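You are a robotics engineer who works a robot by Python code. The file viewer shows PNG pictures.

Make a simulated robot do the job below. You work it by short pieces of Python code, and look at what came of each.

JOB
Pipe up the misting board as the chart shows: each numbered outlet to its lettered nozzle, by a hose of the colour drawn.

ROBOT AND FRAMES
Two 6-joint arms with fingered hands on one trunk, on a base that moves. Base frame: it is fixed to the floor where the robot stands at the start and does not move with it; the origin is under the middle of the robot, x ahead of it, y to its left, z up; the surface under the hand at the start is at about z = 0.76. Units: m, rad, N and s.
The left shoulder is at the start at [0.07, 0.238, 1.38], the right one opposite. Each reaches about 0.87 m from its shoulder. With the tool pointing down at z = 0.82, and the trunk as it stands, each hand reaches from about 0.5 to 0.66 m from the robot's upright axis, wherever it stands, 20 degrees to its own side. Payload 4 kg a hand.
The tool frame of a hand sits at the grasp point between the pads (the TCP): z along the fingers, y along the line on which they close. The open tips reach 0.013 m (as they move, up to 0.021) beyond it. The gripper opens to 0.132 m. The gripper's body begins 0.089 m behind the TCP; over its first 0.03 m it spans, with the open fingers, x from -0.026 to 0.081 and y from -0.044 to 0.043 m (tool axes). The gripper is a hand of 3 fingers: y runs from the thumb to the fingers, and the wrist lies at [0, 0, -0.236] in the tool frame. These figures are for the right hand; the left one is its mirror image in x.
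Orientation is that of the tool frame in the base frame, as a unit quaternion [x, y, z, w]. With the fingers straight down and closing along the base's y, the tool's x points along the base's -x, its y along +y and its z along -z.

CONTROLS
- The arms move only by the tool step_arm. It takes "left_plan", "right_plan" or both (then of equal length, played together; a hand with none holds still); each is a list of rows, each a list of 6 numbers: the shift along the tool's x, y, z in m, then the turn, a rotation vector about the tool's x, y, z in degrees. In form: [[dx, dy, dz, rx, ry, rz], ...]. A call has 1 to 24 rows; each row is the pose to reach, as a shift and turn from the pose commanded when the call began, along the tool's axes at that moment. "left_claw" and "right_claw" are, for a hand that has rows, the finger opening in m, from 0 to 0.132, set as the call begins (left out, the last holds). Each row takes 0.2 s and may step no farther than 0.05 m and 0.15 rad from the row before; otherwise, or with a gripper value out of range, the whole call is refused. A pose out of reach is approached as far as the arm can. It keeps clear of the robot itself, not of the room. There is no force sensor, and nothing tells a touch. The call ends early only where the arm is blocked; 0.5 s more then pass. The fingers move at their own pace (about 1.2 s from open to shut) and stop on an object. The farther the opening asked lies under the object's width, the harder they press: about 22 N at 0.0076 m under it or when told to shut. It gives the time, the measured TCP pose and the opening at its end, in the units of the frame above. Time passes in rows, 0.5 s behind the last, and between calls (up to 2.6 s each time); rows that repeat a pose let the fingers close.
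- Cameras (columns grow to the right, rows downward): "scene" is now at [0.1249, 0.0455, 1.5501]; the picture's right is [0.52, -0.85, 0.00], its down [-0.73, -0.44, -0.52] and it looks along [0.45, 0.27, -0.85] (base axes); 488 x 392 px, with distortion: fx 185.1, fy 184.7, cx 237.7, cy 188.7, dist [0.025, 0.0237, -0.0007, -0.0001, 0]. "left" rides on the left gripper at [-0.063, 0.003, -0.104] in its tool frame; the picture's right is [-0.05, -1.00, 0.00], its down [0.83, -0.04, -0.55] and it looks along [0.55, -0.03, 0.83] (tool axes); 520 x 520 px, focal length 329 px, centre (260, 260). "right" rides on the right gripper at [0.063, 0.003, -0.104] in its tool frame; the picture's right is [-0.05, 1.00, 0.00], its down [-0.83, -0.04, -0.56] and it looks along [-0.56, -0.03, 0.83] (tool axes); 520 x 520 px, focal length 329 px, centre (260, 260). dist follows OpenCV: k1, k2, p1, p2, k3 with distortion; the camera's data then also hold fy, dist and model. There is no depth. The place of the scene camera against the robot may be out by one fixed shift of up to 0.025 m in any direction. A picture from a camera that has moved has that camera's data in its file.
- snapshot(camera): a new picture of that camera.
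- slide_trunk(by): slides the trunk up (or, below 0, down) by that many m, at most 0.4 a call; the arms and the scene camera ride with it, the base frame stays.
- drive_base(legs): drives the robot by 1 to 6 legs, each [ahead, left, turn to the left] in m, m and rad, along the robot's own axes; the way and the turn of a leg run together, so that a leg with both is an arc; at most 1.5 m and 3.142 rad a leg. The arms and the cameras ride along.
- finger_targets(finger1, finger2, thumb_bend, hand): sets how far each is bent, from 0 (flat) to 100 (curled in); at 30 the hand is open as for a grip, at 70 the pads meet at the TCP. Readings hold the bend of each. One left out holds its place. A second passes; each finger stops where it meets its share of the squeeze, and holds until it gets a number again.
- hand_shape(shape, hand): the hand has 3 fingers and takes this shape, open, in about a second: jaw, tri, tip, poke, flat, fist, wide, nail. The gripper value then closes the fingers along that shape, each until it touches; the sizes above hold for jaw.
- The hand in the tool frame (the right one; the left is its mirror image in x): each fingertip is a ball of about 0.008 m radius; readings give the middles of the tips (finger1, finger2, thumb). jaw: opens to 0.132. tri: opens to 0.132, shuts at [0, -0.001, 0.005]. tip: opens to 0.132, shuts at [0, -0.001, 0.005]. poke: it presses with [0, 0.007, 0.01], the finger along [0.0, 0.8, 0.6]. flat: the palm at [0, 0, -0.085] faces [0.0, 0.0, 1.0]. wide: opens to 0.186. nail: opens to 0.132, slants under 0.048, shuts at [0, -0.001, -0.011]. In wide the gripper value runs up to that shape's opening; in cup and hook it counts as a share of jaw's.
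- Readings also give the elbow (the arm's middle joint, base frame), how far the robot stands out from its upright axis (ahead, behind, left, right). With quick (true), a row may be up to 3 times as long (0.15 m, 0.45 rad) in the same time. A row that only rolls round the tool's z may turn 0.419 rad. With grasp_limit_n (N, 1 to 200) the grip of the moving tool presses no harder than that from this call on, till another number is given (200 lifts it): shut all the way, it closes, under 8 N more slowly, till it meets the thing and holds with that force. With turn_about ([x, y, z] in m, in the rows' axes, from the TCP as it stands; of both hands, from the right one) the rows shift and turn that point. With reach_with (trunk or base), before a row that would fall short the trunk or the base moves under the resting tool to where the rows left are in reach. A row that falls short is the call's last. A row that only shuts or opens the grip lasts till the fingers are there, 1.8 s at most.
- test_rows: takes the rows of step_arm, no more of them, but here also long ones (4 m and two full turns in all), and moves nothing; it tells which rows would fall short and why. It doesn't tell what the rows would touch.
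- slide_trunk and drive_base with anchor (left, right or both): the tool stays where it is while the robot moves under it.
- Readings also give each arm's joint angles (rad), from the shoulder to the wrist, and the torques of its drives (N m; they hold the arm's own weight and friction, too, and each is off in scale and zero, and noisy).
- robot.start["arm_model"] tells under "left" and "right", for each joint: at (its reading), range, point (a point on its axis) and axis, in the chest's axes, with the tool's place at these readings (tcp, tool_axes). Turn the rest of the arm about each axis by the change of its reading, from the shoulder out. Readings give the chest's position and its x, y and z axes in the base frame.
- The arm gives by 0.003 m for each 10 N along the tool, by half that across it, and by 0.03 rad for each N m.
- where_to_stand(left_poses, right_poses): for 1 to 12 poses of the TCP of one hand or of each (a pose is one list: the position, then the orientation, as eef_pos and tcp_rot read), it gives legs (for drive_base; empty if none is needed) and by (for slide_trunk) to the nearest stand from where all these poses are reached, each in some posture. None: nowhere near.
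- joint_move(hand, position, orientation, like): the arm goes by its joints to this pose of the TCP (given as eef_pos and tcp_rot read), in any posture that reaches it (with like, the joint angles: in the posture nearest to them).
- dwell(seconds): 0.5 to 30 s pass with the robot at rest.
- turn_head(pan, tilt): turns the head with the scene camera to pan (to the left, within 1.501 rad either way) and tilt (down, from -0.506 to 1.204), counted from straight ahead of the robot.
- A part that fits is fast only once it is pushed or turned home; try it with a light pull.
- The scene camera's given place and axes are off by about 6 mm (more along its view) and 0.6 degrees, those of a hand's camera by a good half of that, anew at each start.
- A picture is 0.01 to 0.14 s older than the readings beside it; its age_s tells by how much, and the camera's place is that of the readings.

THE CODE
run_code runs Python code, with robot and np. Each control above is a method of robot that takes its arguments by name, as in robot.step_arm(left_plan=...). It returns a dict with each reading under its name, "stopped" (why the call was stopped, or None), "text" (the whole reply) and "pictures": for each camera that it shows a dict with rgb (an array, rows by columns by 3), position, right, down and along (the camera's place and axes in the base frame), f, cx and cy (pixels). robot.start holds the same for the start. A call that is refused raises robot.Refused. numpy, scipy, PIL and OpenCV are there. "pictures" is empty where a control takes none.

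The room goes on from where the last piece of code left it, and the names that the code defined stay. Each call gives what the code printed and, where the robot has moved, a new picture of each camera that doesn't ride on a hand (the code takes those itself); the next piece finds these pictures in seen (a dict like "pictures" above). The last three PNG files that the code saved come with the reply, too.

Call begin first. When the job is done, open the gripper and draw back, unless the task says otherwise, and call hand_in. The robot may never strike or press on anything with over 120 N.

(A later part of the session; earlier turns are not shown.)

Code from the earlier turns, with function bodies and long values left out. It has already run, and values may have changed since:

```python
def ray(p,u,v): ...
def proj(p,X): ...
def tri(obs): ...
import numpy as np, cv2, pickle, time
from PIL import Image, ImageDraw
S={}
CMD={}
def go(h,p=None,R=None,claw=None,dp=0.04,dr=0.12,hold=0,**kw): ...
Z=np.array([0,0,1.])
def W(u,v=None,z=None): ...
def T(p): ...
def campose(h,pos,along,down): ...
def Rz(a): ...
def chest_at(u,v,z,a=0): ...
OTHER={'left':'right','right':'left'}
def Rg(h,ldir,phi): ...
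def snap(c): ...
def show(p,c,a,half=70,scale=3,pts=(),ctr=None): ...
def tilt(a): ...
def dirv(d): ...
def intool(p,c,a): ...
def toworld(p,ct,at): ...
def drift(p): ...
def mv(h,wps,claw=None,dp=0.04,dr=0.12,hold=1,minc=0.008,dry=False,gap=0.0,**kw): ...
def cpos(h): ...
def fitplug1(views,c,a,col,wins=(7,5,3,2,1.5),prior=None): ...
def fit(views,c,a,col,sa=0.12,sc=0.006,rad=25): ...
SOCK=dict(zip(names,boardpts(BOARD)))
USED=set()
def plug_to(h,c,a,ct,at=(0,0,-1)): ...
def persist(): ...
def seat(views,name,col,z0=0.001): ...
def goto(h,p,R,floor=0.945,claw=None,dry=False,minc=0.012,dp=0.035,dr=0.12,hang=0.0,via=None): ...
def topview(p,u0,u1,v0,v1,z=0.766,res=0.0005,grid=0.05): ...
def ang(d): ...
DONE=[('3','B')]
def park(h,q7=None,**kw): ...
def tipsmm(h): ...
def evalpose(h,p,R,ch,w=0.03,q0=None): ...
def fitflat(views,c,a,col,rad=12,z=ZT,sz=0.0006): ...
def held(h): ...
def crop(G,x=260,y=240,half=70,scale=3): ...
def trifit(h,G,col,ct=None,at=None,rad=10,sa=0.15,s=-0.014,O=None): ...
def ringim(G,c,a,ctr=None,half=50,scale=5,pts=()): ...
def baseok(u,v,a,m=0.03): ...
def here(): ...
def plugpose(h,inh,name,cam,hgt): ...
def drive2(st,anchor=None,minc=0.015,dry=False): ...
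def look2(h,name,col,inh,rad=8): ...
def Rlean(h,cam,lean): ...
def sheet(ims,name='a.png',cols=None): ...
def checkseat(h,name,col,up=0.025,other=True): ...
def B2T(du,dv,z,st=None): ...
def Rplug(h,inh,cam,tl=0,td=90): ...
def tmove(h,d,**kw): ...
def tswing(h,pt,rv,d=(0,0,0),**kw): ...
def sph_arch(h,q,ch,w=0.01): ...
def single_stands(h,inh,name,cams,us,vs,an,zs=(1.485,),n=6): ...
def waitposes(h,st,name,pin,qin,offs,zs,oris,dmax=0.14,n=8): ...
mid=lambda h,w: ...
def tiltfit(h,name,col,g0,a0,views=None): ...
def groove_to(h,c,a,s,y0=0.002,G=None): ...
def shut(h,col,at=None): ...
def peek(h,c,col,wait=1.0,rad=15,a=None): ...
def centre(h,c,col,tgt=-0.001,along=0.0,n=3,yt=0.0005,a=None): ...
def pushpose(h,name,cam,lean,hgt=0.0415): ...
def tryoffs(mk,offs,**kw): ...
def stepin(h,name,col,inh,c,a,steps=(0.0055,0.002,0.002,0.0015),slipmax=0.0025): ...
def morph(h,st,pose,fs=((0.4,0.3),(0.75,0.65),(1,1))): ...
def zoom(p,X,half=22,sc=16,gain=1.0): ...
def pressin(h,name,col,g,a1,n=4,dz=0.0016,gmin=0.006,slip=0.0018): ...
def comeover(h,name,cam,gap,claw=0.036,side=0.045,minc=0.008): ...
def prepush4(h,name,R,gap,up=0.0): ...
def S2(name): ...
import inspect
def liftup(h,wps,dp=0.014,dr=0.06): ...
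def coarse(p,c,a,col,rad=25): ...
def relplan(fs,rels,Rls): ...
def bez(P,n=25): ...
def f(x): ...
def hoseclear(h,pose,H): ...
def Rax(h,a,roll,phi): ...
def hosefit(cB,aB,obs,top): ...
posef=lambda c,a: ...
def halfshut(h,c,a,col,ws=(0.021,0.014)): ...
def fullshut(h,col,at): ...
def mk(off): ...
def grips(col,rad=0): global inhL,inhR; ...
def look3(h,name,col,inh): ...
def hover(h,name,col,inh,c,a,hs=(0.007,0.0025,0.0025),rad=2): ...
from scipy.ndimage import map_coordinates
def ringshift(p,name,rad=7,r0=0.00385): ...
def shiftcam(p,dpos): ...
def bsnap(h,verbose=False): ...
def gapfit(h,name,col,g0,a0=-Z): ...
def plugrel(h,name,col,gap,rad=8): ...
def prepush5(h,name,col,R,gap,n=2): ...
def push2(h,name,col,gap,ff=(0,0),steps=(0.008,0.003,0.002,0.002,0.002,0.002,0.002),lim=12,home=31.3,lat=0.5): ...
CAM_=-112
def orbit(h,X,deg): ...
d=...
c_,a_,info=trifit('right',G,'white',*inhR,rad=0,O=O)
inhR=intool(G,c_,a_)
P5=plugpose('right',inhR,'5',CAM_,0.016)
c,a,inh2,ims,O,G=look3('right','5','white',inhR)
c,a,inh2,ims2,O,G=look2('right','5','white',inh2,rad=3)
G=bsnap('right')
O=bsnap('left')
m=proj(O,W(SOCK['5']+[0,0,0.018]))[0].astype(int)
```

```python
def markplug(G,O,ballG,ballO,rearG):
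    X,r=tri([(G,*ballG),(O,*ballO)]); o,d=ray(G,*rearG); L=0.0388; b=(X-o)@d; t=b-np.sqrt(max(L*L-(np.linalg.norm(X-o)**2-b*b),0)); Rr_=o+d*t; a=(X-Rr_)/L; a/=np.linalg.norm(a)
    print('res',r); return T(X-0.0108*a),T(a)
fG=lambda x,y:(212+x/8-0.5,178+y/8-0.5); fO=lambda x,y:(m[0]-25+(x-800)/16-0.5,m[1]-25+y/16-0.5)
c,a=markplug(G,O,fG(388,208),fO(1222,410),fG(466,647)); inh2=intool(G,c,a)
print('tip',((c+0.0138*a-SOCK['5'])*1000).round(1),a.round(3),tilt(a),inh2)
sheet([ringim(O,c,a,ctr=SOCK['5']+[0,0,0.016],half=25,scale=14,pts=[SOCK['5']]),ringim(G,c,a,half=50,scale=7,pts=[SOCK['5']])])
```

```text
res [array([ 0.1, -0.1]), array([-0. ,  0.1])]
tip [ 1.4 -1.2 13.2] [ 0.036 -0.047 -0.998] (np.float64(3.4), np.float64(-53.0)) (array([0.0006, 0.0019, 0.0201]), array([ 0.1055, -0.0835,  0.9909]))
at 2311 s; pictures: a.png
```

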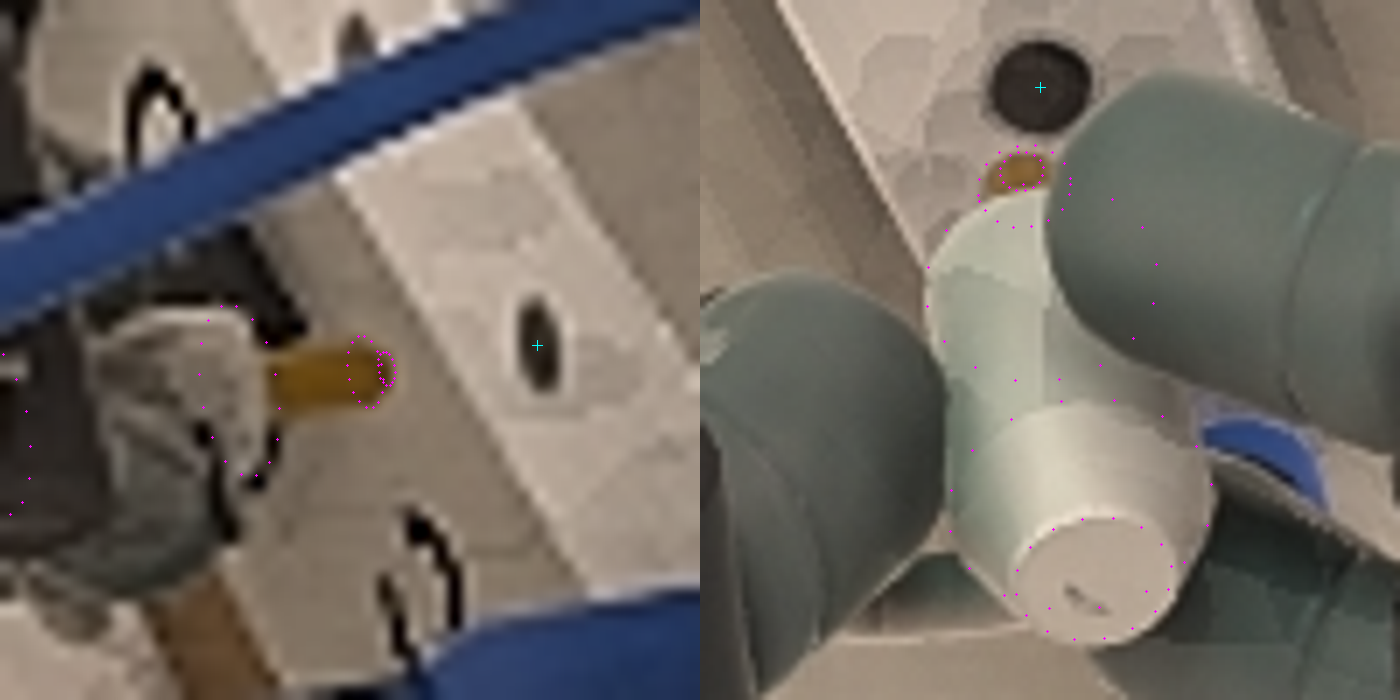

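```python
def hover_r(h,name,inh,hs=(0.007,0.0025,0.0025,0.0025)):
    c,a=toworld(bsnap(h),*inh)
    for i,hg in enumerate(hs):
        wp=plug_to(h,c,a,SOCK[name]+[0,0,hg+0.0138]) if tilt(a)[0]>1.5 and i==0 else (cpos(h)+(SOCK[name]+[0,0,hg]-(c+0.0138*a))*(1 if i<2 else 0.8),None)
        mv(h,[wp],dp=0.004,dr=0.03,hold=2,minc=0.003); G=bsnap(h); c,a=toworld(G,*inh); e=c+0.0138*a-SOCK[name]; print('tip',(e*1000).round(1),tilt(a)[0],G['holes'])
        if i>0 and np.linalg.norm(e[:2])<0.0007: break
    O=bsnap(OTHER[h]); return c,a,[ringim(O,c,a,ctr=SOCK[name]+[0,0,0.012],half=25,scale=14,pts=[SOCK[name]]),ringim(G,c,a,half=50,scale=7,pts=[SOCK[name]])]
inhR=inh2; c,a,ims=hover_r('right','5',inhR); sheet(ims)
```

```text
tip [0.4 0.5 7.4] 0.1 ['5', '6', 'H']
tip [-0.3 -0.6  2.1] 0.1 ['6', 'H']
at 2312 s; pictures: scene, a.png
```

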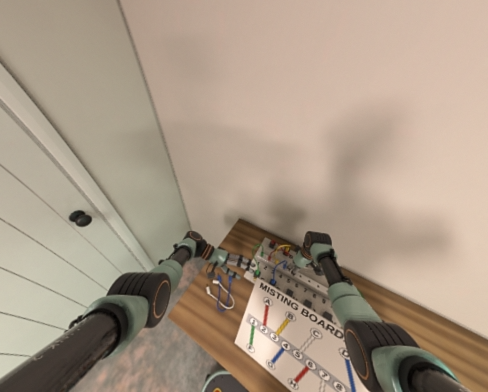

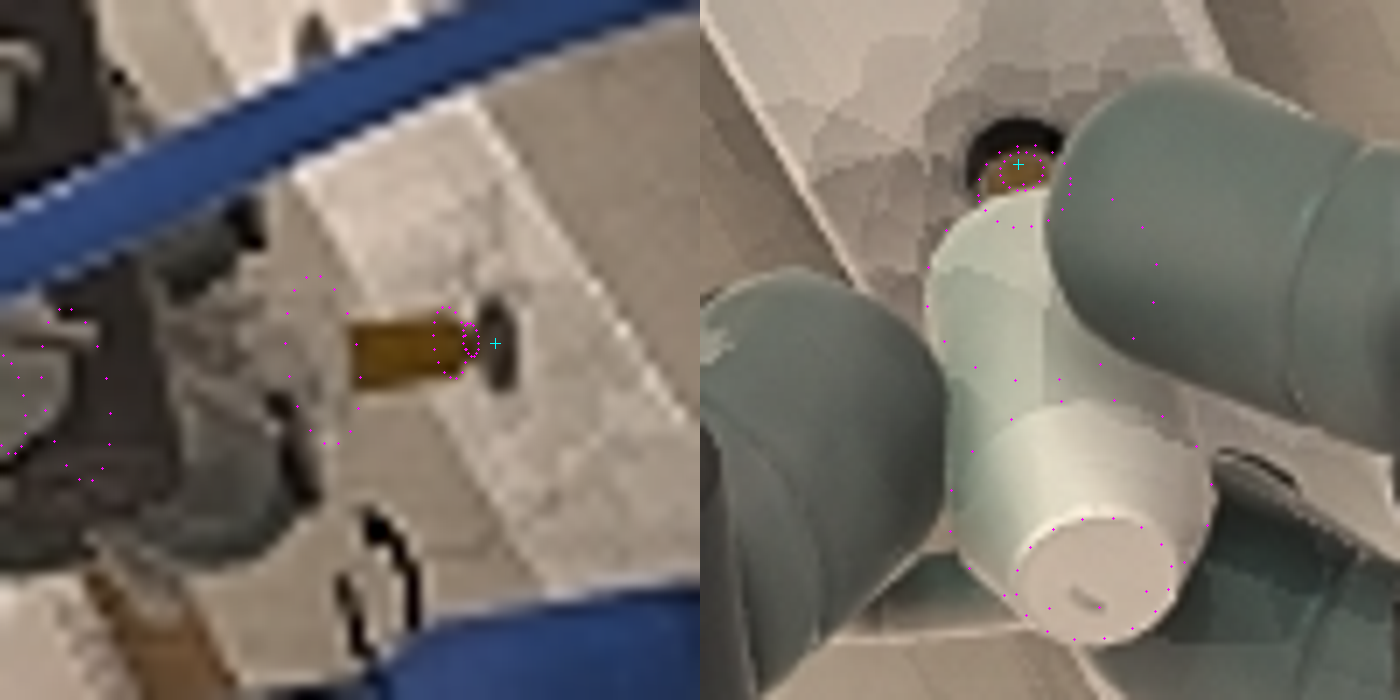

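```python
def pingap(O,name,a=-Z):
    d=T(O['position'])-SOCK[name]; el=np.arctan2(d[2],np.hypot(*d[:2])); s=np.cross(d,Z); s/=np.linalg.norm(s); hs=np.arange(-0.001,0.018,0.0002)
    rgb=O['rgb'].astype(float); sat=(rgb[...,0]-rgb[...,2])/(rgb[...,0]+12); v=0
    for o in (-0.001,0,0.001):
        uv=proj(O,np.array([W(SOCK[name]-a*h_+s*o) for h_ in hs])); v=v+map_coordinates(sat,[uv[:,1],uv[:,0]],order=1)/3
    k=int(v.argmax()); lo=v[k:].min(); th=(v[k]+lo)/2; j=k+int(np.argmax(v[k:]<th))
    return hs[j]+0.007*np.tan(el),v[k]
def down(h,name,inh,dz,t0=None,gain=0.6):
    G=bsnap(h); d=np.zeros(3) if t0 is None else (t0-T(G['tool'][0]))*gain; d[2]=-dz
    mv(h,[(cpos(h)+d,None)],dp=0.002,hold=2,minc=0.003); G=bsnap(h); O=bsnap(OTHER[h]); c,a=toworld(G,*inh); g,v=pingap(O,name)
    print('gap %.1f (%.2f) rigid'%(g*1000,v),((c-SOCK[name])*1000).round(1),'tq',S[h+'_joint torques'][3],(np.array(S[h+'_fingertips'])[:,1]*1000).round(1),G['holes'])
    return g,c[2]-SOCK[name][2],[zoom(O,SOCK[name]+[0,0,0.014],half=24,sc=8),crop(G,260,228,48,4)]
G=bsnap('right'); c,a=toworld(G,*inhR); t0=T(G['tool'][0])-(c+0.0138*a-SOCK['5'])*[1,1,0]; print(pingap(bsnap('left'),'5')); ims=[]
for dz in (0.004,0.002,0.0015):
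    g,gr,im=down('right','5',inhR,dz,t0); ims+=im
    if g-gr>0.0018: break
sheet(ims,cols=4)
```

```text
(np.float64(0.01697563619741614), np.float64(0.7423600301554545))
gap 13.6 (0.72) rigid [-0.  -0.2 12.7] tq 6.35 [  9.6  11.3 -12.1] ['6', 'H']
gap 11.2 (0.75) rigid [-0.   0.6 10.4] tq 5.72 [  9.6  11.3 -12.1] ['6', 'H']
gap 10.6 (0.78) rigid [0.2 0.6 9.4] tq 5.42 [  9.6  11.3 -12.1] ['6', 'H']
at 2315 s; pictures: scene, a.png
```

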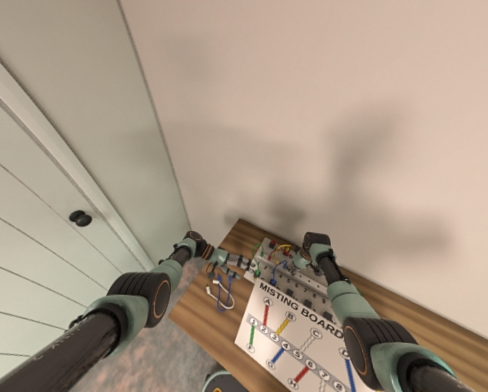

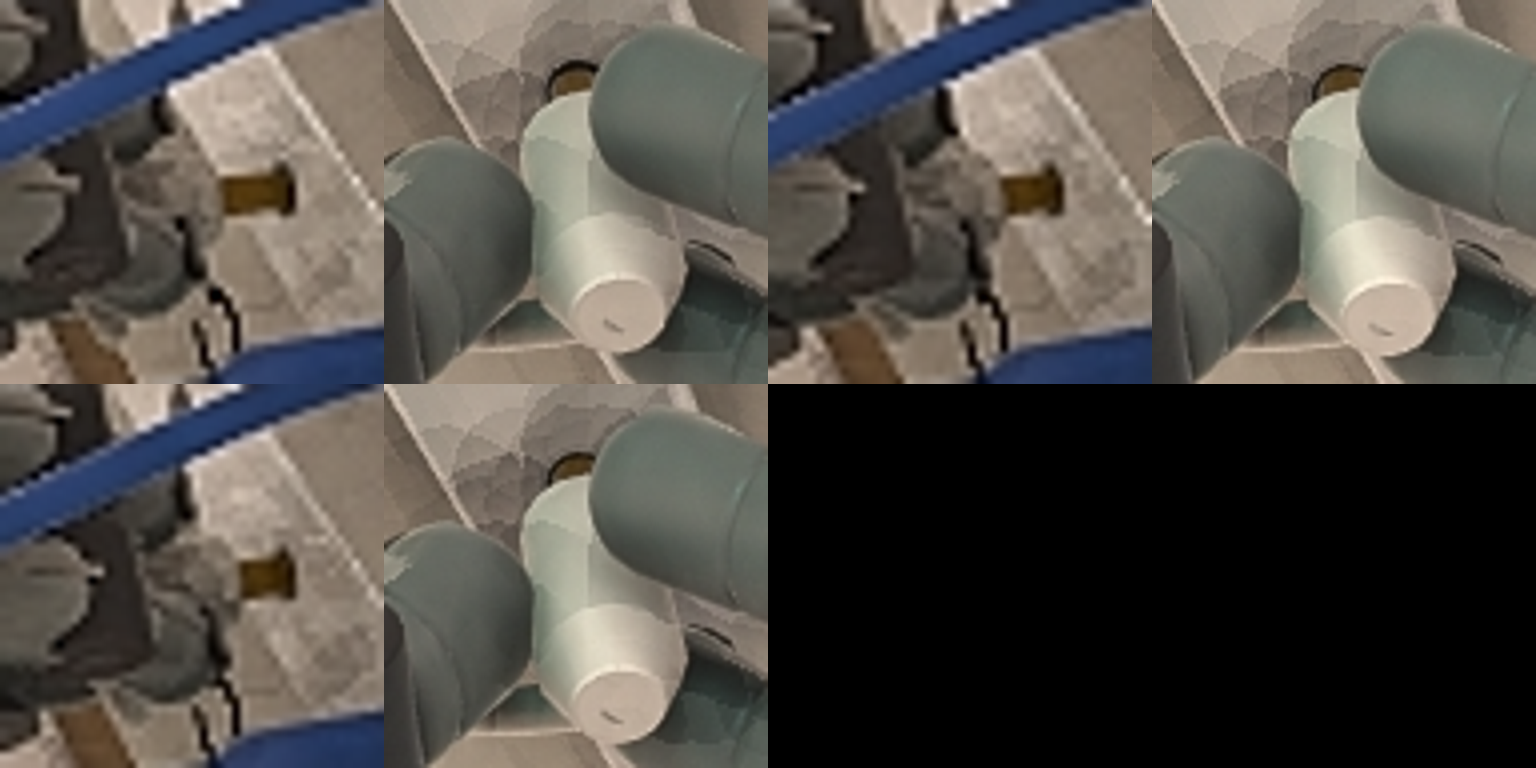

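```python
def pressdown(h,name,inh,t0,g,gr,n=6,gmin=0.0065,bias=None):
    ims=[]; firm=S[h+'_width']<0.004; s0=g-gr
    for k in range(n):
        g,gr,im=down(h,name,inh,0.0017,t0); ims=ims[-6:]+im
        if g<gmin: break
        if g-gr-s0>0.0013:
            if firm: 
                if g-gr-s0>0.0025: print('slips'); break
            else:
                mv(h,[(cpos(h)+[0,0,0.0005],None)],dp=0.001,hold=1,minc=0.003); go(h,claw=0.0022,hold=2,grasp_limit_n=11); firm=True; s0=g-gr; print('firm',tipsmm(h))
        if held(h)<0.014: print('wedging'); break
    return g,gr,ims
g,gr,ims=pressdown('right','5',inhR,t0,g,gr); sheet(ims,cols=4)
```

```text
gap 9.8 (0.73) rigid [-0.2  0.   8. ] tq 4.65 [  9.6   9.6 -12.1] ['6', 'H']
gap 9.8 (0.74) rigid [0.2 0.  6.2] tq 4.83 [  9.6   9.6 -12.1] ['6', 'H']
gap 10.0 (0.75) rigid [ 0.5 -0.2  4.8] tq 4.71 [  9.6   9.6 -12.1] ['6', 'H']
slips
at 2317 s; pictures: scene, a.png
```

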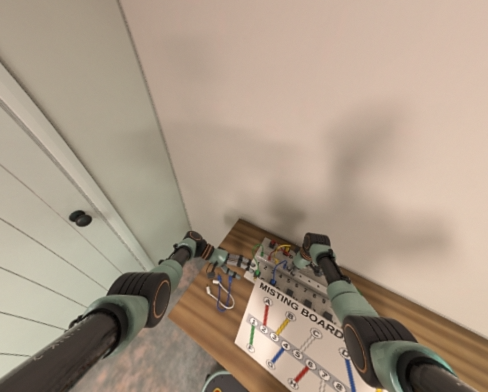

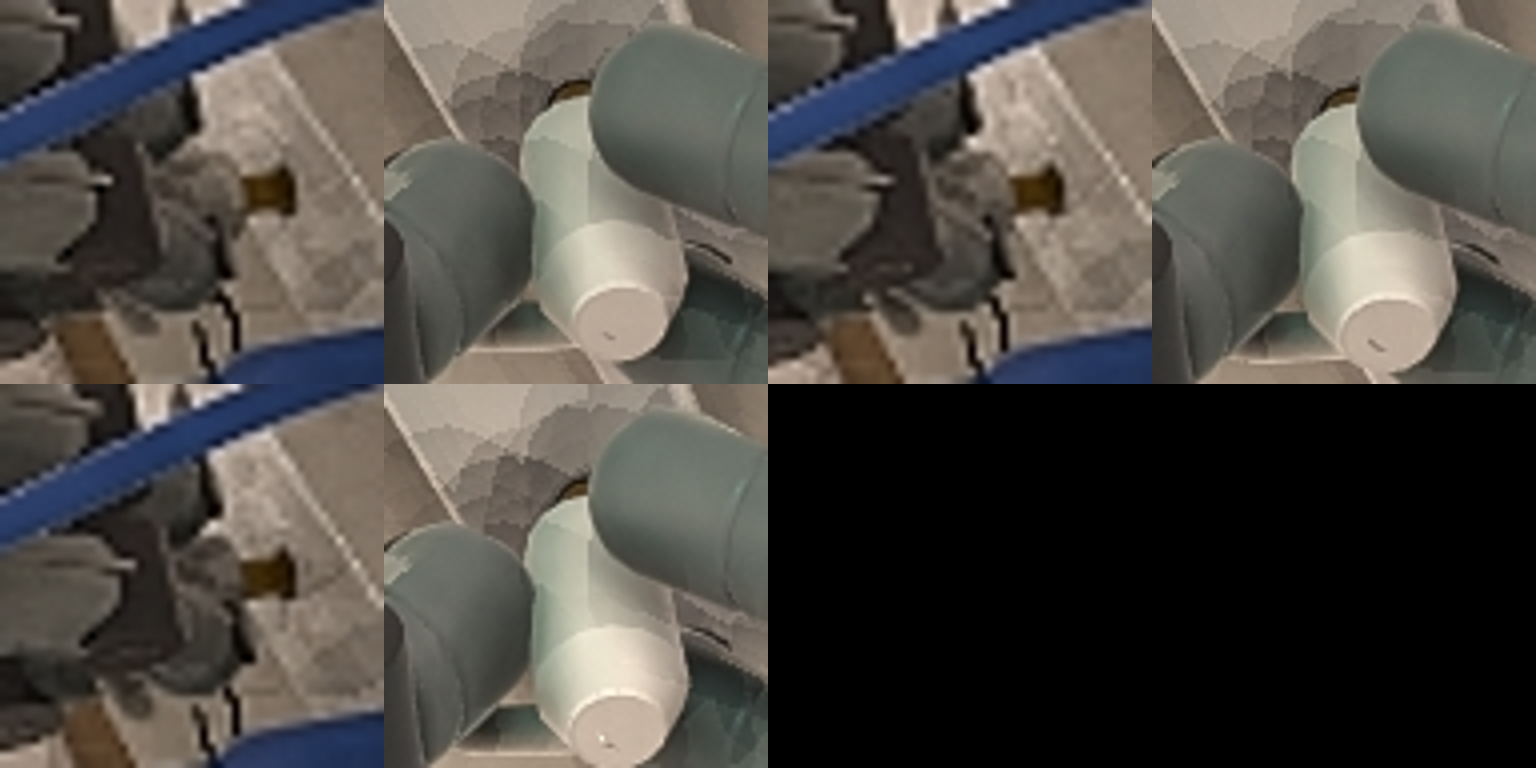

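```python
print(S['right_width'])
mv('right',[(cpos('right')+[0,0,0.0006],None)],dp=0.001,hold=1,minc=0.003); go('right',claw=0.0022,hold=2,grasp_limit_n=11); print(tipsmm('right'),S['right_width']); ims=[]
for k in range(4):
    gp=g; g,gr,im=down('right','5',inhR,0.0016,t0); ims+=im
    if g<0.0065 or gr<-0.001 or held('right')<0.014 or (k>0 and gp-g<0.0003): break
sheet(ims,cols=4)
```

```text
0.0042
[[11.9, 7.7, 4.6], [-11.7, 8.9, 5.3], [0.2, -9.1, 3.8]] 0.0031
gap 9.4 (0.75) rigid [ 0.3 -0.   4.2] tq 5.17 [ 7.7  8.9 -9.1] ['6', 'H']
gap 7.0 (0.73) rigid [0.1 0.1 1.9] tq 4.92 [ 7.1  8.9 -9.1] ['6', 'H']
gap 6.2 (0.67) rigid [ 0.5 -0.   0.7] tq 3.9 [ 7.1  8.9 -9.1] ['6', 'H']
at 2321 s; pictures: scene, a.png
```

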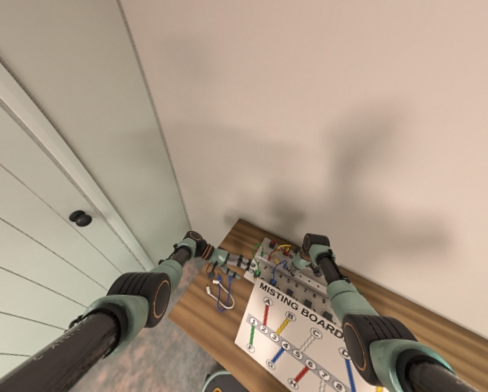

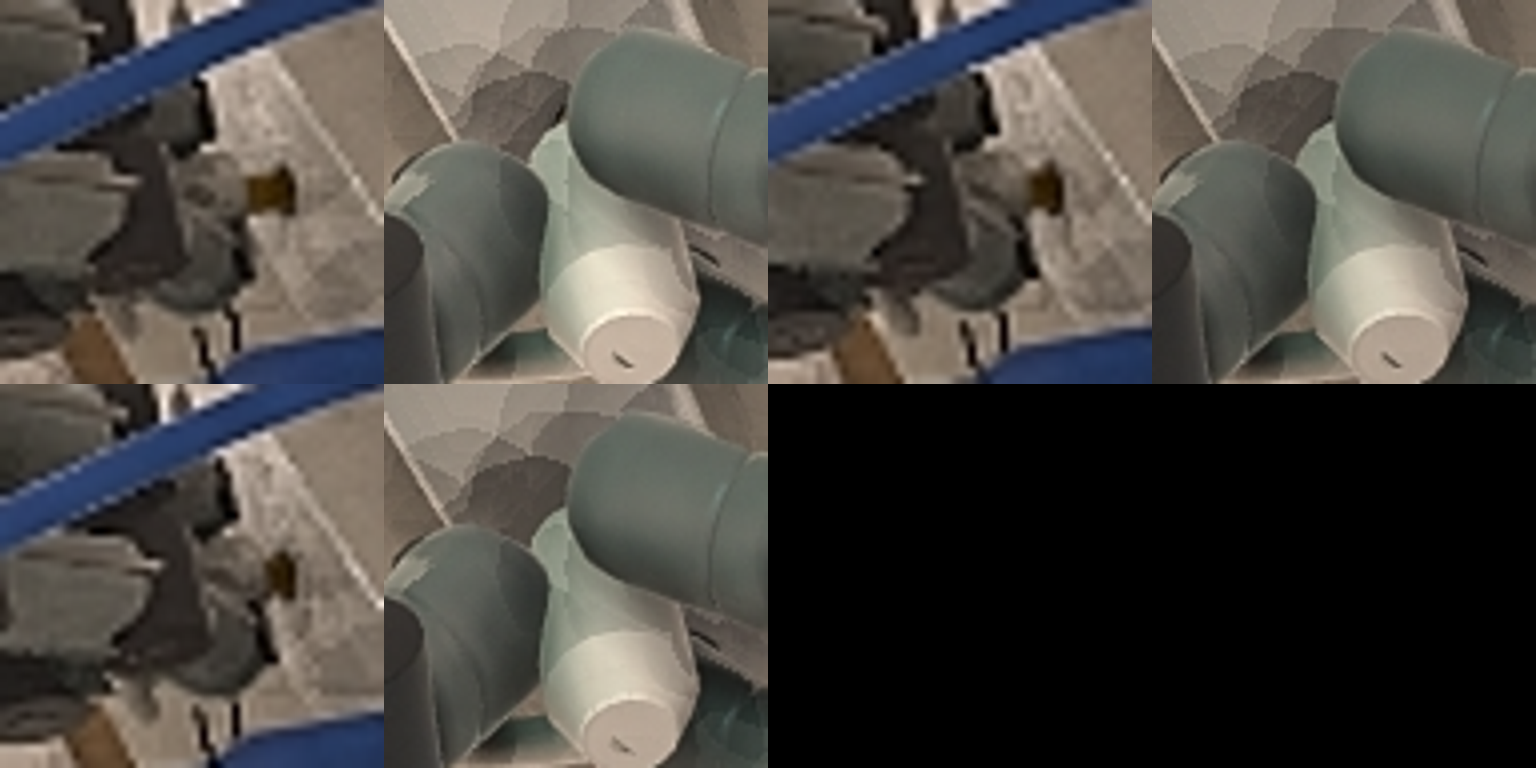

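```python
mv('right',[(cpos('right')+[0,0,0.0012],None)],dp=0.002,hold=1,minc=0.003)
go('right',claw=0.02,hold=2,grasp_limit_n=200); print(tipsmm('right')); ims=[Image.fromarray(snap('right')['rgb'])]
mv('right',[(cpos('right')+[0,0,0.02],None)],dp=0.005,hold=2,minc=0.003); G=bsnap('right'); O=bsnap('left'); print(pingap(O,'5'))
sheet(ims+[Image.fromarray(G['rgb']),zoom(O,SOCK['5']+[0,0,0.03],half=52,sc=5)])
```

```text
[[12.2, 18.0, 4.6], [-12.2, 18.1, 5.4], [-0.5, -20.3, 3.7]]
(np.float64(0.006775851921388502), np.float64(0.6642441017789603))
at 2325 s; pictures: scene, a.png
```

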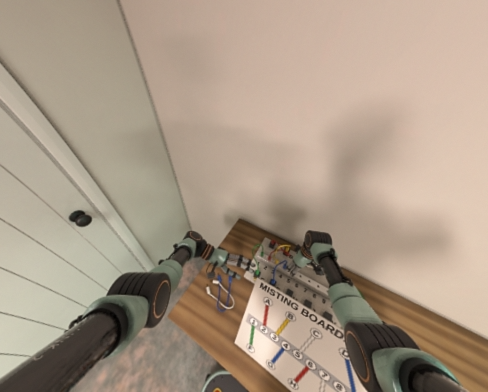

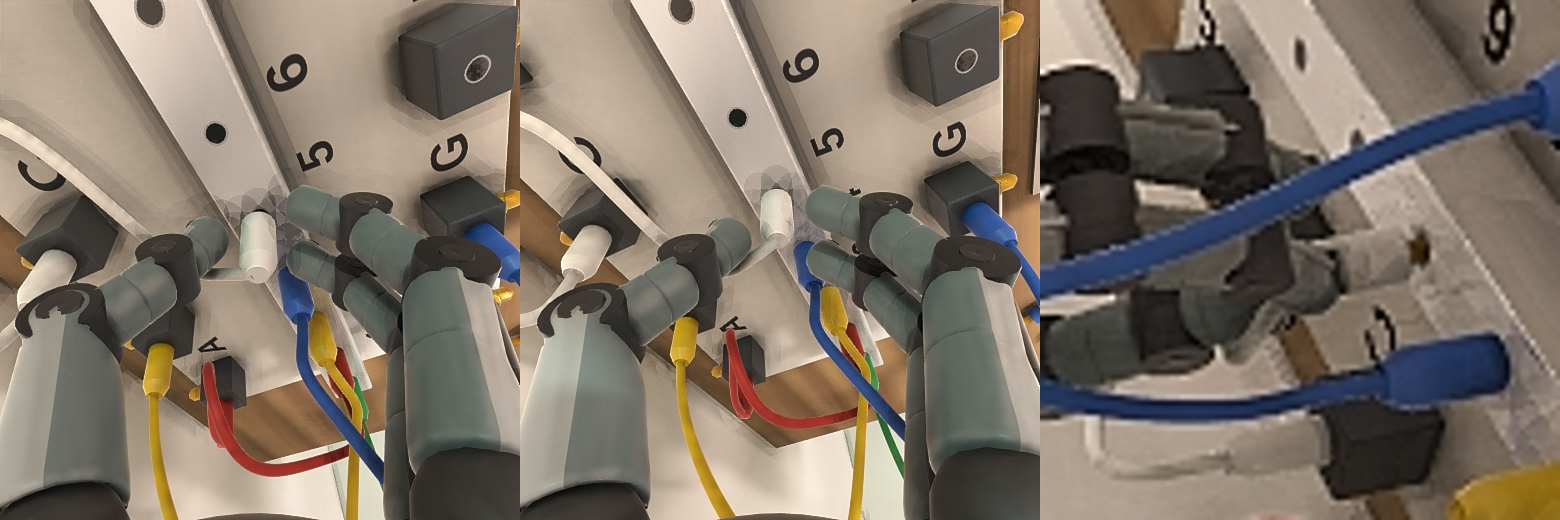

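```python
R=Rlean('right',-112,0); print(mv('right',[pushpose('right','5',-112,0,0.043),pushpose('right','5',-112,0,0.022)],dry=True,minc=0.003))
prepush4('right','5',R,0.0055); G=bsnap('right'); O=bsnap('left'); print((T(G['tool'][0])-SOCK['5'])*1000)
sheet([ringim(G,SOCK['5']+[0,0,0.0055],-Z,half=65,scale=5),zoom(O,SOCK['5']+[0,0,0.025],half=40,sc=8)])
```

```text
right err 0.0000 margin 0.26 clear 0.060 chart armgap 0.145 q [ 0.4  -0.01  0.    0.84 -0.01 -1.24 -2.22]
True
tips [[12.1, 5.9, 4.1], [-11.9, 8.0, 5.0], [0.1, -8.7, 4.4]]
[ 3.9941 -1.2424 44.9637]
at 2329 s; pictures: scene, a.png
```

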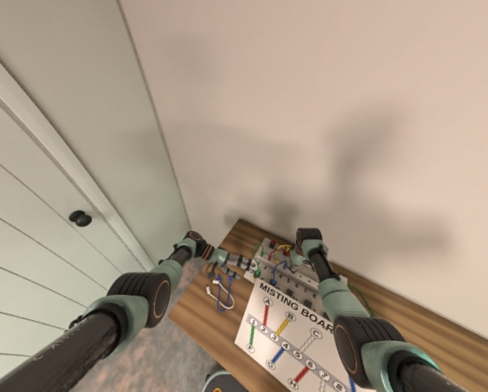

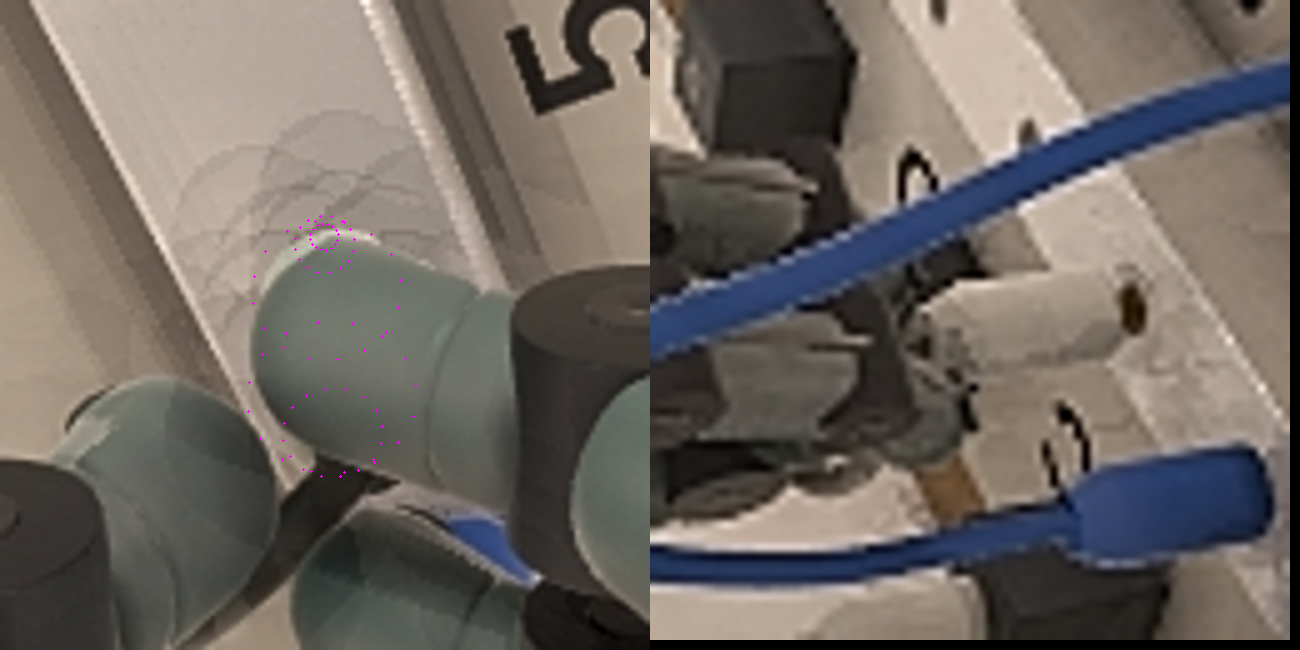

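```python
def outward(h,name):
    sh=B2T(0.07,0.238 if h=='left' else -0.238,0); d=(SOCK[name]-sh)[:2]; return d/np.linalg.norm(d)
def push2(h,name,col,gap,k=0.27,steps=(0.008,0.003,0.002,0.002,0.002,0.002,0.002),lim=10,home=31.3,lat=0.5):
    """with a sideways command against the arm's outward give under load"""
    ff=-k*outward(h,name); G=bsnap(h); t0=(T(G['tool'][0])-SOCK[name])*1000; d0=(T(G['tool'][0])-cpos(h))*1000; t=t0; tq0=S[h+'_joint torques'][0]; tot=0; ims=[]; p0=cpos(h)
    for i,dz in enumerate(steps):
        load=max(0,tot+dz-0.005)-max(0,tot-0.005); e=(t0-t)/1000*lat; e[:2]+=ff*load; e[2]=-dz; zp=t[2]; tot+=dz
        mv(h,[(cpos(h)+e,None)],dp=0.002,hold=2,minc=0.003,tol=0.02); G=bsnap(h); t=(T(G['tool'][0])-SOCK[name])*1000; d=(T(G['tool'][0])-cpos(h))*1000
        O=bsnap(OTHER[h])
        try: cs,n=seat([O],name,col,gap); gs=(cs-SOCK[name])[2]*1000
        except Exception: gs=99; n=0
        print(' tool',(t-t0*[1,1,0]).round(1),'defl',(d-d0).round(1),'dtq %.1f'%(tq0-S[h+'_joint torques'][0]),(np.array(S[h+'_fingertips'])[:,1]*1000).round(),'gap %.1f'%gs,n); ims.append(zoom(O,SOCK[name]+[0,0,0.02],half=32,sc=6))
        if t[2]<home-3 or (d-d0)[2]>lim or (t[2]<home+0.7 and zp-t[2]<0.8) or (gs<0.6 and t[2]<home+1): break
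    mv(h,[(np.r_[p0[:2],cpos(h)[2]+(d-d0)[2]*0.001+0.006],None)],dp=0.004,hold=0,minc=0.003,tol=0.02); go(h,claw=0.03,hold=2); return ims
ims=push2('right','5','white',0.004); im,G,O=checkseat('right','5','white',up=0.02); sheet(ims+[i.resize((384,384)) for i in im],cols=4)
```

```text
tool [-0.6  0.2 39.3] defl [0.1 0.7 2.4] dtq 2.4 [  6.   6. -10.] gap 5.7 [23]
 tool [-0.8  0.  37.3] defl [0.3 1.  3.3] dtq 3.0 [  6.   6. -10.] gap 5.4 [20]
 tool [-0.8 -0.  35.5] defl [0.3 1.2 3.6] dtq 4.0 [  6.   6. -10.] gap 2.8 [17]
 tool [-0.4  0.2 34.7] defl [0.8 1.7 4.7] dtq 4.2 [  5.   6. -10.] gap -0.9 [20]
 tool [-0.3 -0.3 33.1] defl [1.1 1.6 5.1] dtq 5.9 [  5.   5. -10.] gap 1.2 [19]
 tool [-0.5 -0.5 30.5] defl [1.3 1.5 4.5] dtq 4.3 [  5.   6. -10.] gap 13.3 [5]
 tool [-0.4 -0.4 29.1] defl [1.6 1.7 5.1] dtq 5.5 [  5.   5. -10.] gap -4.1 [13]
seat right [ 0.4 -0.  -0.3] [45]
seat left [0.1 0.1 0.8] [23]
at 2341 s; pictures: scene, a.png
```

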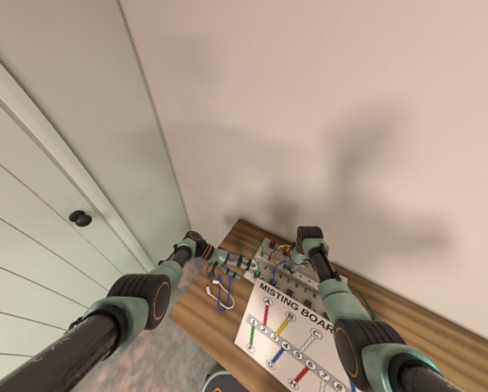

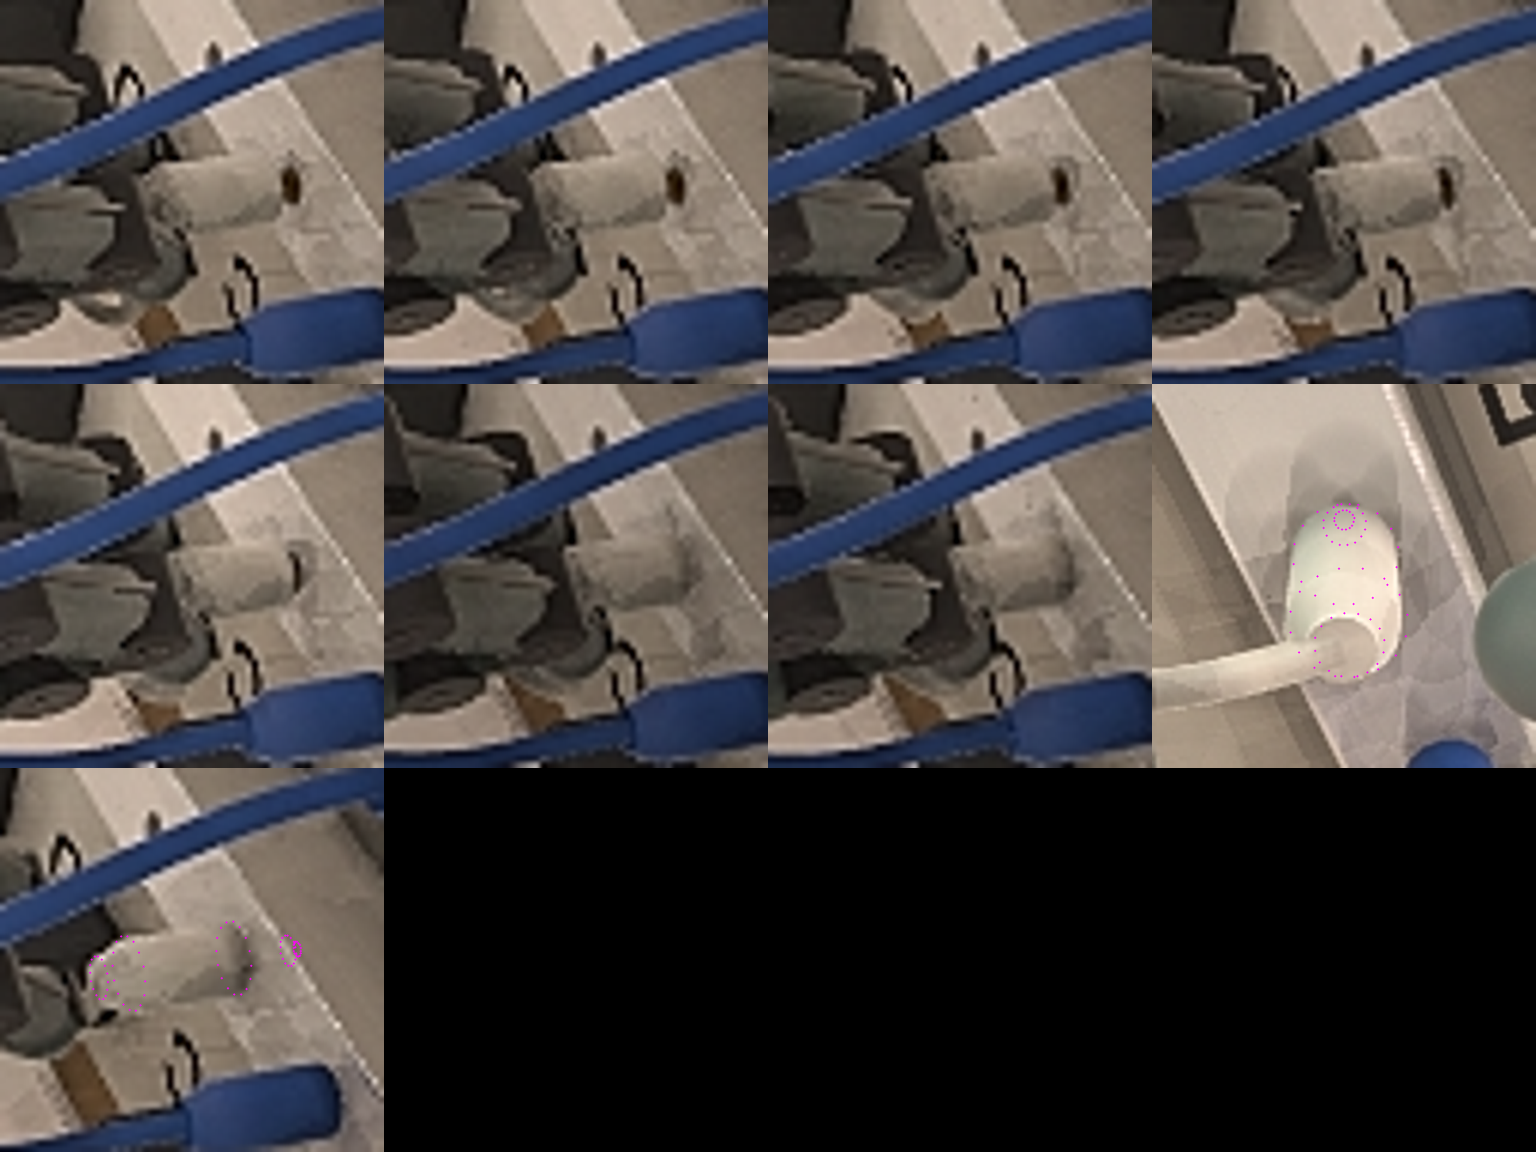

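```python
USED.add('5'); DONE.append(('5','C')); persist()
mv('right',[(cpos('right')+dirv(-125)*0.02+[0,0,0.03],None),(cpos('right')+dirv(-125)*0.04+[0,0,0.12],None)],dp=0.012,hold=1,minc=0.003)
G=bsnap('right'); O=bsnap('left')
def keep(*names,f='lib29.py'):
    for n in names:
        try: open(f,'a').write(inspect.getsource(globals()[n])+'\n')
        except Exception as e: print(n,e)
open('lib29.py','a').write('_coarse0=coarse\nTARGET=None; LASTFIX={}\nfrom scipy.ndimage import map_coordinates\n')
keep('coarse','liftup','bez','hoseclear','Rax','hosefit','halfshut','fullshut','grips','look3','hover','ringshift','shiftcam','bsnap','gapfit','plugrel','prepush5','outward','push2','markplug','hover_r','pingap','down','pressdown','orbit')
sheet([Image.fromarray(G['rgb']).resize((780,780)),Image.fromarray(O['rgb']).resize((780,780))])
```

```text
at 2344 s; pictures: scene, a.png
```

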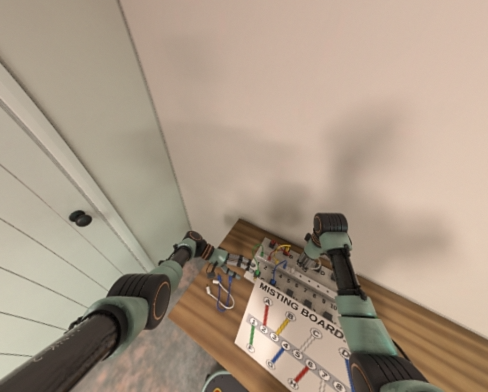

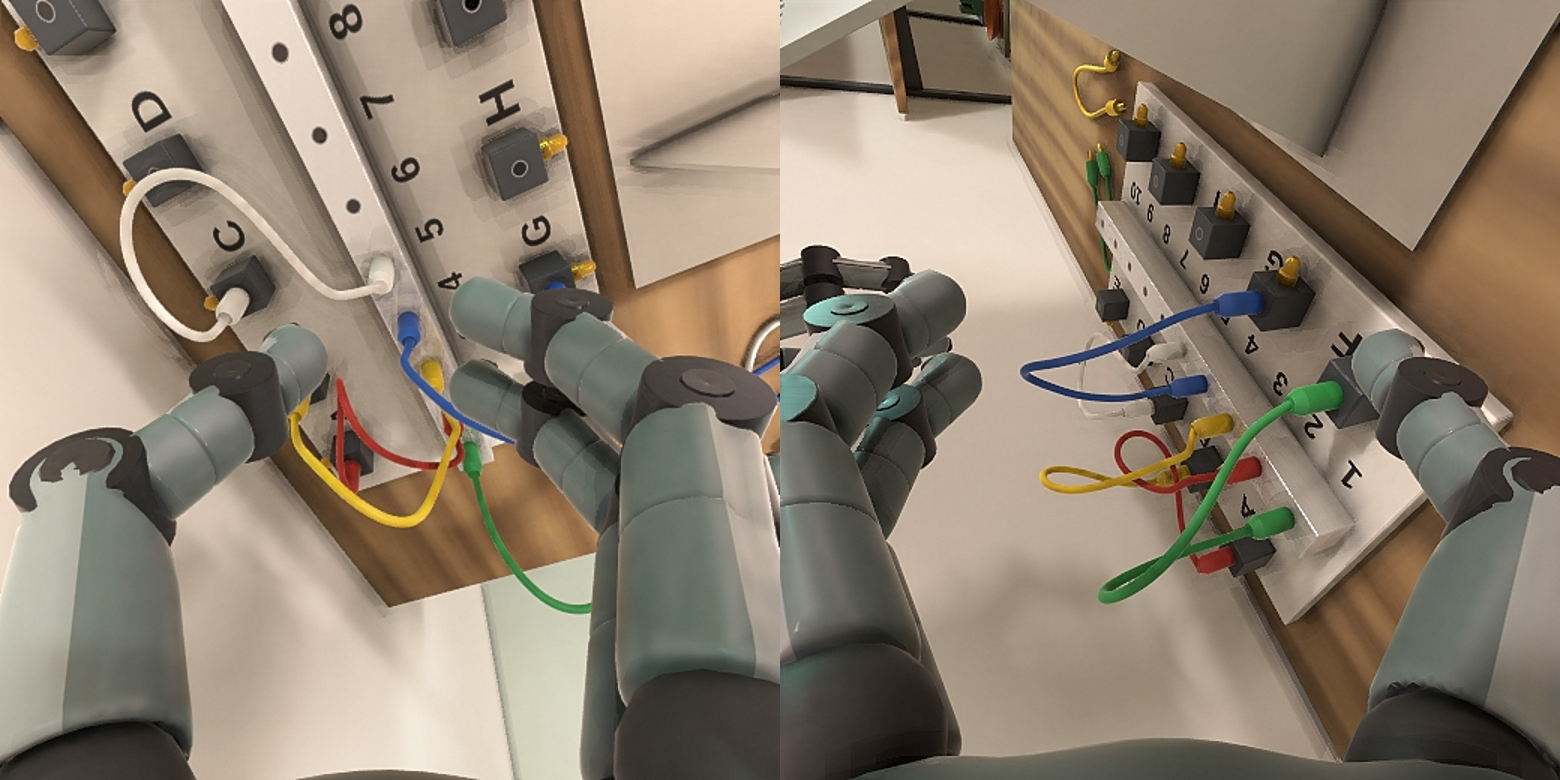

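```python
park('left'); park('right',q7=-1.8); drive2((0.09,0.27,1.485,0))
p,R=campose('left',W(0.50,0.54,1.03),W(0,0,-1),W(-1,0.3,0)); goto('left',T(p),R,claw=0.13); go('left',hold=2)
G=bsnap('left'); topview(G,0.38,0.62,0.41,0.65,z=0.766,res=0.0003).save('a.png')
PL_={}
for k,c0,d,col in (('Ar',(0.555,0.52),25,'blue'),('Al',(0.531,0.567),50,'blue'),('Wu',(0.499,0.577),103,'white'),('Wl',(0.465,0.583),50,'white')):
    c,a,info=fitflat([G],[*c0,0.767],dirv(d),col,rad=5,z=0.767); PL_[k]=(c,a); print(k,c,round(ang(a)),info['score'])
```

```text
at [ 0.093  0.269  1.482 -0.172]
Ar [0.555  0.5202 0.767 ] 31 48.7
Al [0.5304 0.5677 0.767 ] 50 48.5
Wu [0.4976 0.5759 0.767 ] 108 47.1
Wl [0.465  0.5825 0.767 ] 51 52.0
at 2363 s; pictures: scene, a.png
```

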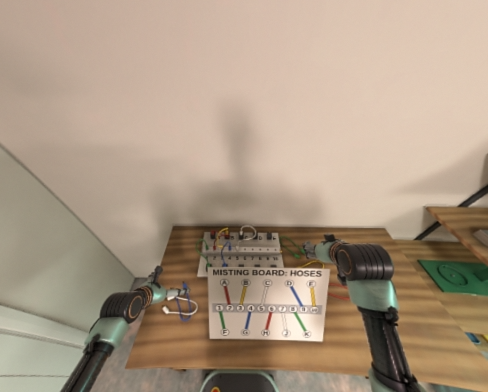

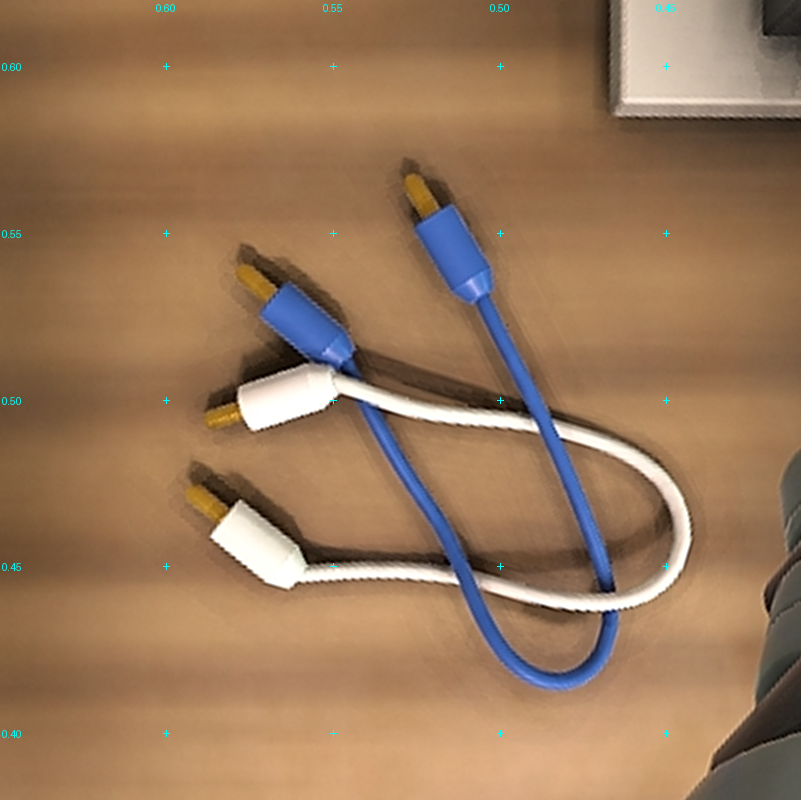

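```python
c,a=PL_['Wu']; G0=G; ch=chest_at(*here()[:3],np.radians(here()[3]))
def lowpose(h,c,a,cam,s,zb,lean=0):
    R=Rg(h,cam+180,lean); x=np.array(c)+s*np.array(a); x[2]=zb; return x-T(R@np.array([0,0,0.0047])),R
for st in (here(),(0.093,0.269,1.44,0),(0.06,0.27,1.44,0),(0.093,0.25,1.44,-8)):
  ch=chest_at(*st[:3],np.radians(st[3]))
  for cam in (110,116,122):
    g,R=lowpose('left',c,a,cam,-0.008,0.771); print(np.round(st,3),baseok(st[0],st[1],st[3]),cam,[None if r is None else (r[0].round(2),round(r[1],2),round(r[2],3)) for r in (evalpose('left',g,R,ch),evalpose('left',g+[0.13,0,0.02],R,ch))])
```

```text
[ 0.093  0.268  1.482 -0.172] True 110 [(array([ 0.11,  0.13,  0.  ,  1.03,  0.14, -1.14, -2.86]), np.float64(0.14), np.float64(0.113)), None]
[ 0.093  0.268  1.482 -0.172] True 116 [(array([ 0.11,  0.13,  0.  ,  1.03,  0.14, -1.14, -2.76]), np.float64(0.24), np.float64(0.113)), None]
[ 0.093  0.268  1.482 -0.172] True 122 [(array([ 0.11,  0.13,  0.  ,  1.03,  0.14, -1.14, -2.65]), np.float64(0.35), np.float64(0.113)), None]
[0.093 0.269 1.44  0.   ] True 110 [(array([ 0.04,  0.14,  0.  ,  1.25,  0.15, -1.3 , -2.84]), np.float64(0.16), np.float64(0.113)), (array([ 0.56,  0.1 ,  0.  ,  0.59,  0.1 , -1.16, -2.89]), np.float64(0.11), np.float64(0.135))]
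[0.093 0.269 1.44  0.   ] True 116 [(array([ 0.04,  0.14,  0.  ,  1.25,  0.15, -1.3 , -2.73]), np.float64(0.27), np.float64(0.113)), (array([ 0.56,  0.1 ,  0.  ,  0.59,  0.1 , -1.16, -2.78]), np.float64(0.22), np.float64(0.135))]
[0.093 0.269 1.44  0.   ] True 122 [(array([ 0.04,  0.14,  0.  ,  1.25,  0.15, -1.3 , -2.63]), np.float64(0.37), np.float64(0.113)), (array([ 0.56,  0.1 ,  0.  ,  0.59,  0.1 , -1.16, -2.68]), np.float64(0.32), np.float64(0.135))]
[0.06 0.27 1.44 0.  ] True 110 [(array([ 0.16,  0.13,  0.  ,  1.12,  0.13, -1.28, -2.85]), np.float64(0.15), np.float64(0.113)), None]
[0.06 0.27 1.44 0.  ] True 116 [(array([ 0.16,  0.13,  0.  ,  1.12,  0.13, -1.28, -2.75]), np.float64(0.26), np.float64(0.113)), None]
[0.06 0.27 1.44 0.  ] True 122 [(array([ 0.16,  0.13,  0.  ,  1.12,  0.13, -1.28, -2.64]), np.float64(0.36), np.float64(0.113)), None]
[ 0.093  0.25   1.44  -8.   ] True 110 [(array([-0.1 ,  0.33,  0.  ,  1.34,  0.34, -1.26, -2.73]), np.float64(0.27), np.float64(0.113)), (array([ 0.37,  0.28,  0.  ,  0.83,  0.28, -1.23, -2.85]), np.float64(0.15), np.float64(0.135))]
[ 0.093  0.25   1.44  -8.   ] True 116 [(array([-0.1 ,  0.33,  0.  ,  1.34,  0.34, -1.26, -2.63]), np.float64(0.38), np.float64(0.113)), (array([ 0.37,  0.28,  0.  ,  0.83,  0.28, -1.23, -2.75]), np.float64(0.26), np.float64(0.135))]
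[ 0.093  0.25   1.44  -8.   ] True 122 [(array([-0.1 ,  0.33,  0.  ,  1.34,  0.34, -1.26, -2.52]), np.float64(0.48), np.float64(0.113)), (array([ 0.37,  0.28,  0.  ,  0.83,  0.28, -1.23, -2.64]), np.float64(0.36), np.float64(0.135))]
at 2363 s; pictures: none, as the robot has not moved
```

```python
drive2((*here()[:2],1.43,0)); g,R=lowpose('left',c,a,112,-0.008,0.771)
goto('left',g+[0,0,0.07],R,claw=0.021); mv('left',[(g+[0,0,0.028],R)],dp=0.015,hold=3,minc=0.005); G=bsnap('left')
c1,a1,info=fit([G0,G],c+[0,0,0.002],a+[0,0,-0.2],'white',sa=0.3,rad=6); print(c1,a1,info)
c2,a2,i2=fitplug1([G],c1,a1,'white',(5,4,3,2,2),lambda cc,aa:np.r_[[(cc-c1)[2]/0.0005]*6,(aa-a1)/0.1]); print(c2,a2,i2,drift(G))
sheet([show(G,c2,a2,90,4),show(G0,c1,a1,45,8)])
```

```text
at [ 0.093  0.268  1.431 -0.172]
[0.4985 0.5777 0.766 ] [-0.2865  0.9198 -0.268 ] {'n': [50, 104], 'med': 0.25, 'score': 123.3, 'sh': array([ 1.7,  0.5,  0.5, -0. ,  0.1,  0. ])}
[0.4986 0.578  0.766 ] [-0.2816  0.8998 -0.3331] {'n': [104], 'med': 0.34, 'score': 79.1, 'sh': array([-0., -0., -0.])} [-0.0007 -0.0029 -0.0002]
at 2376 s; pictures: scene, a.png
```

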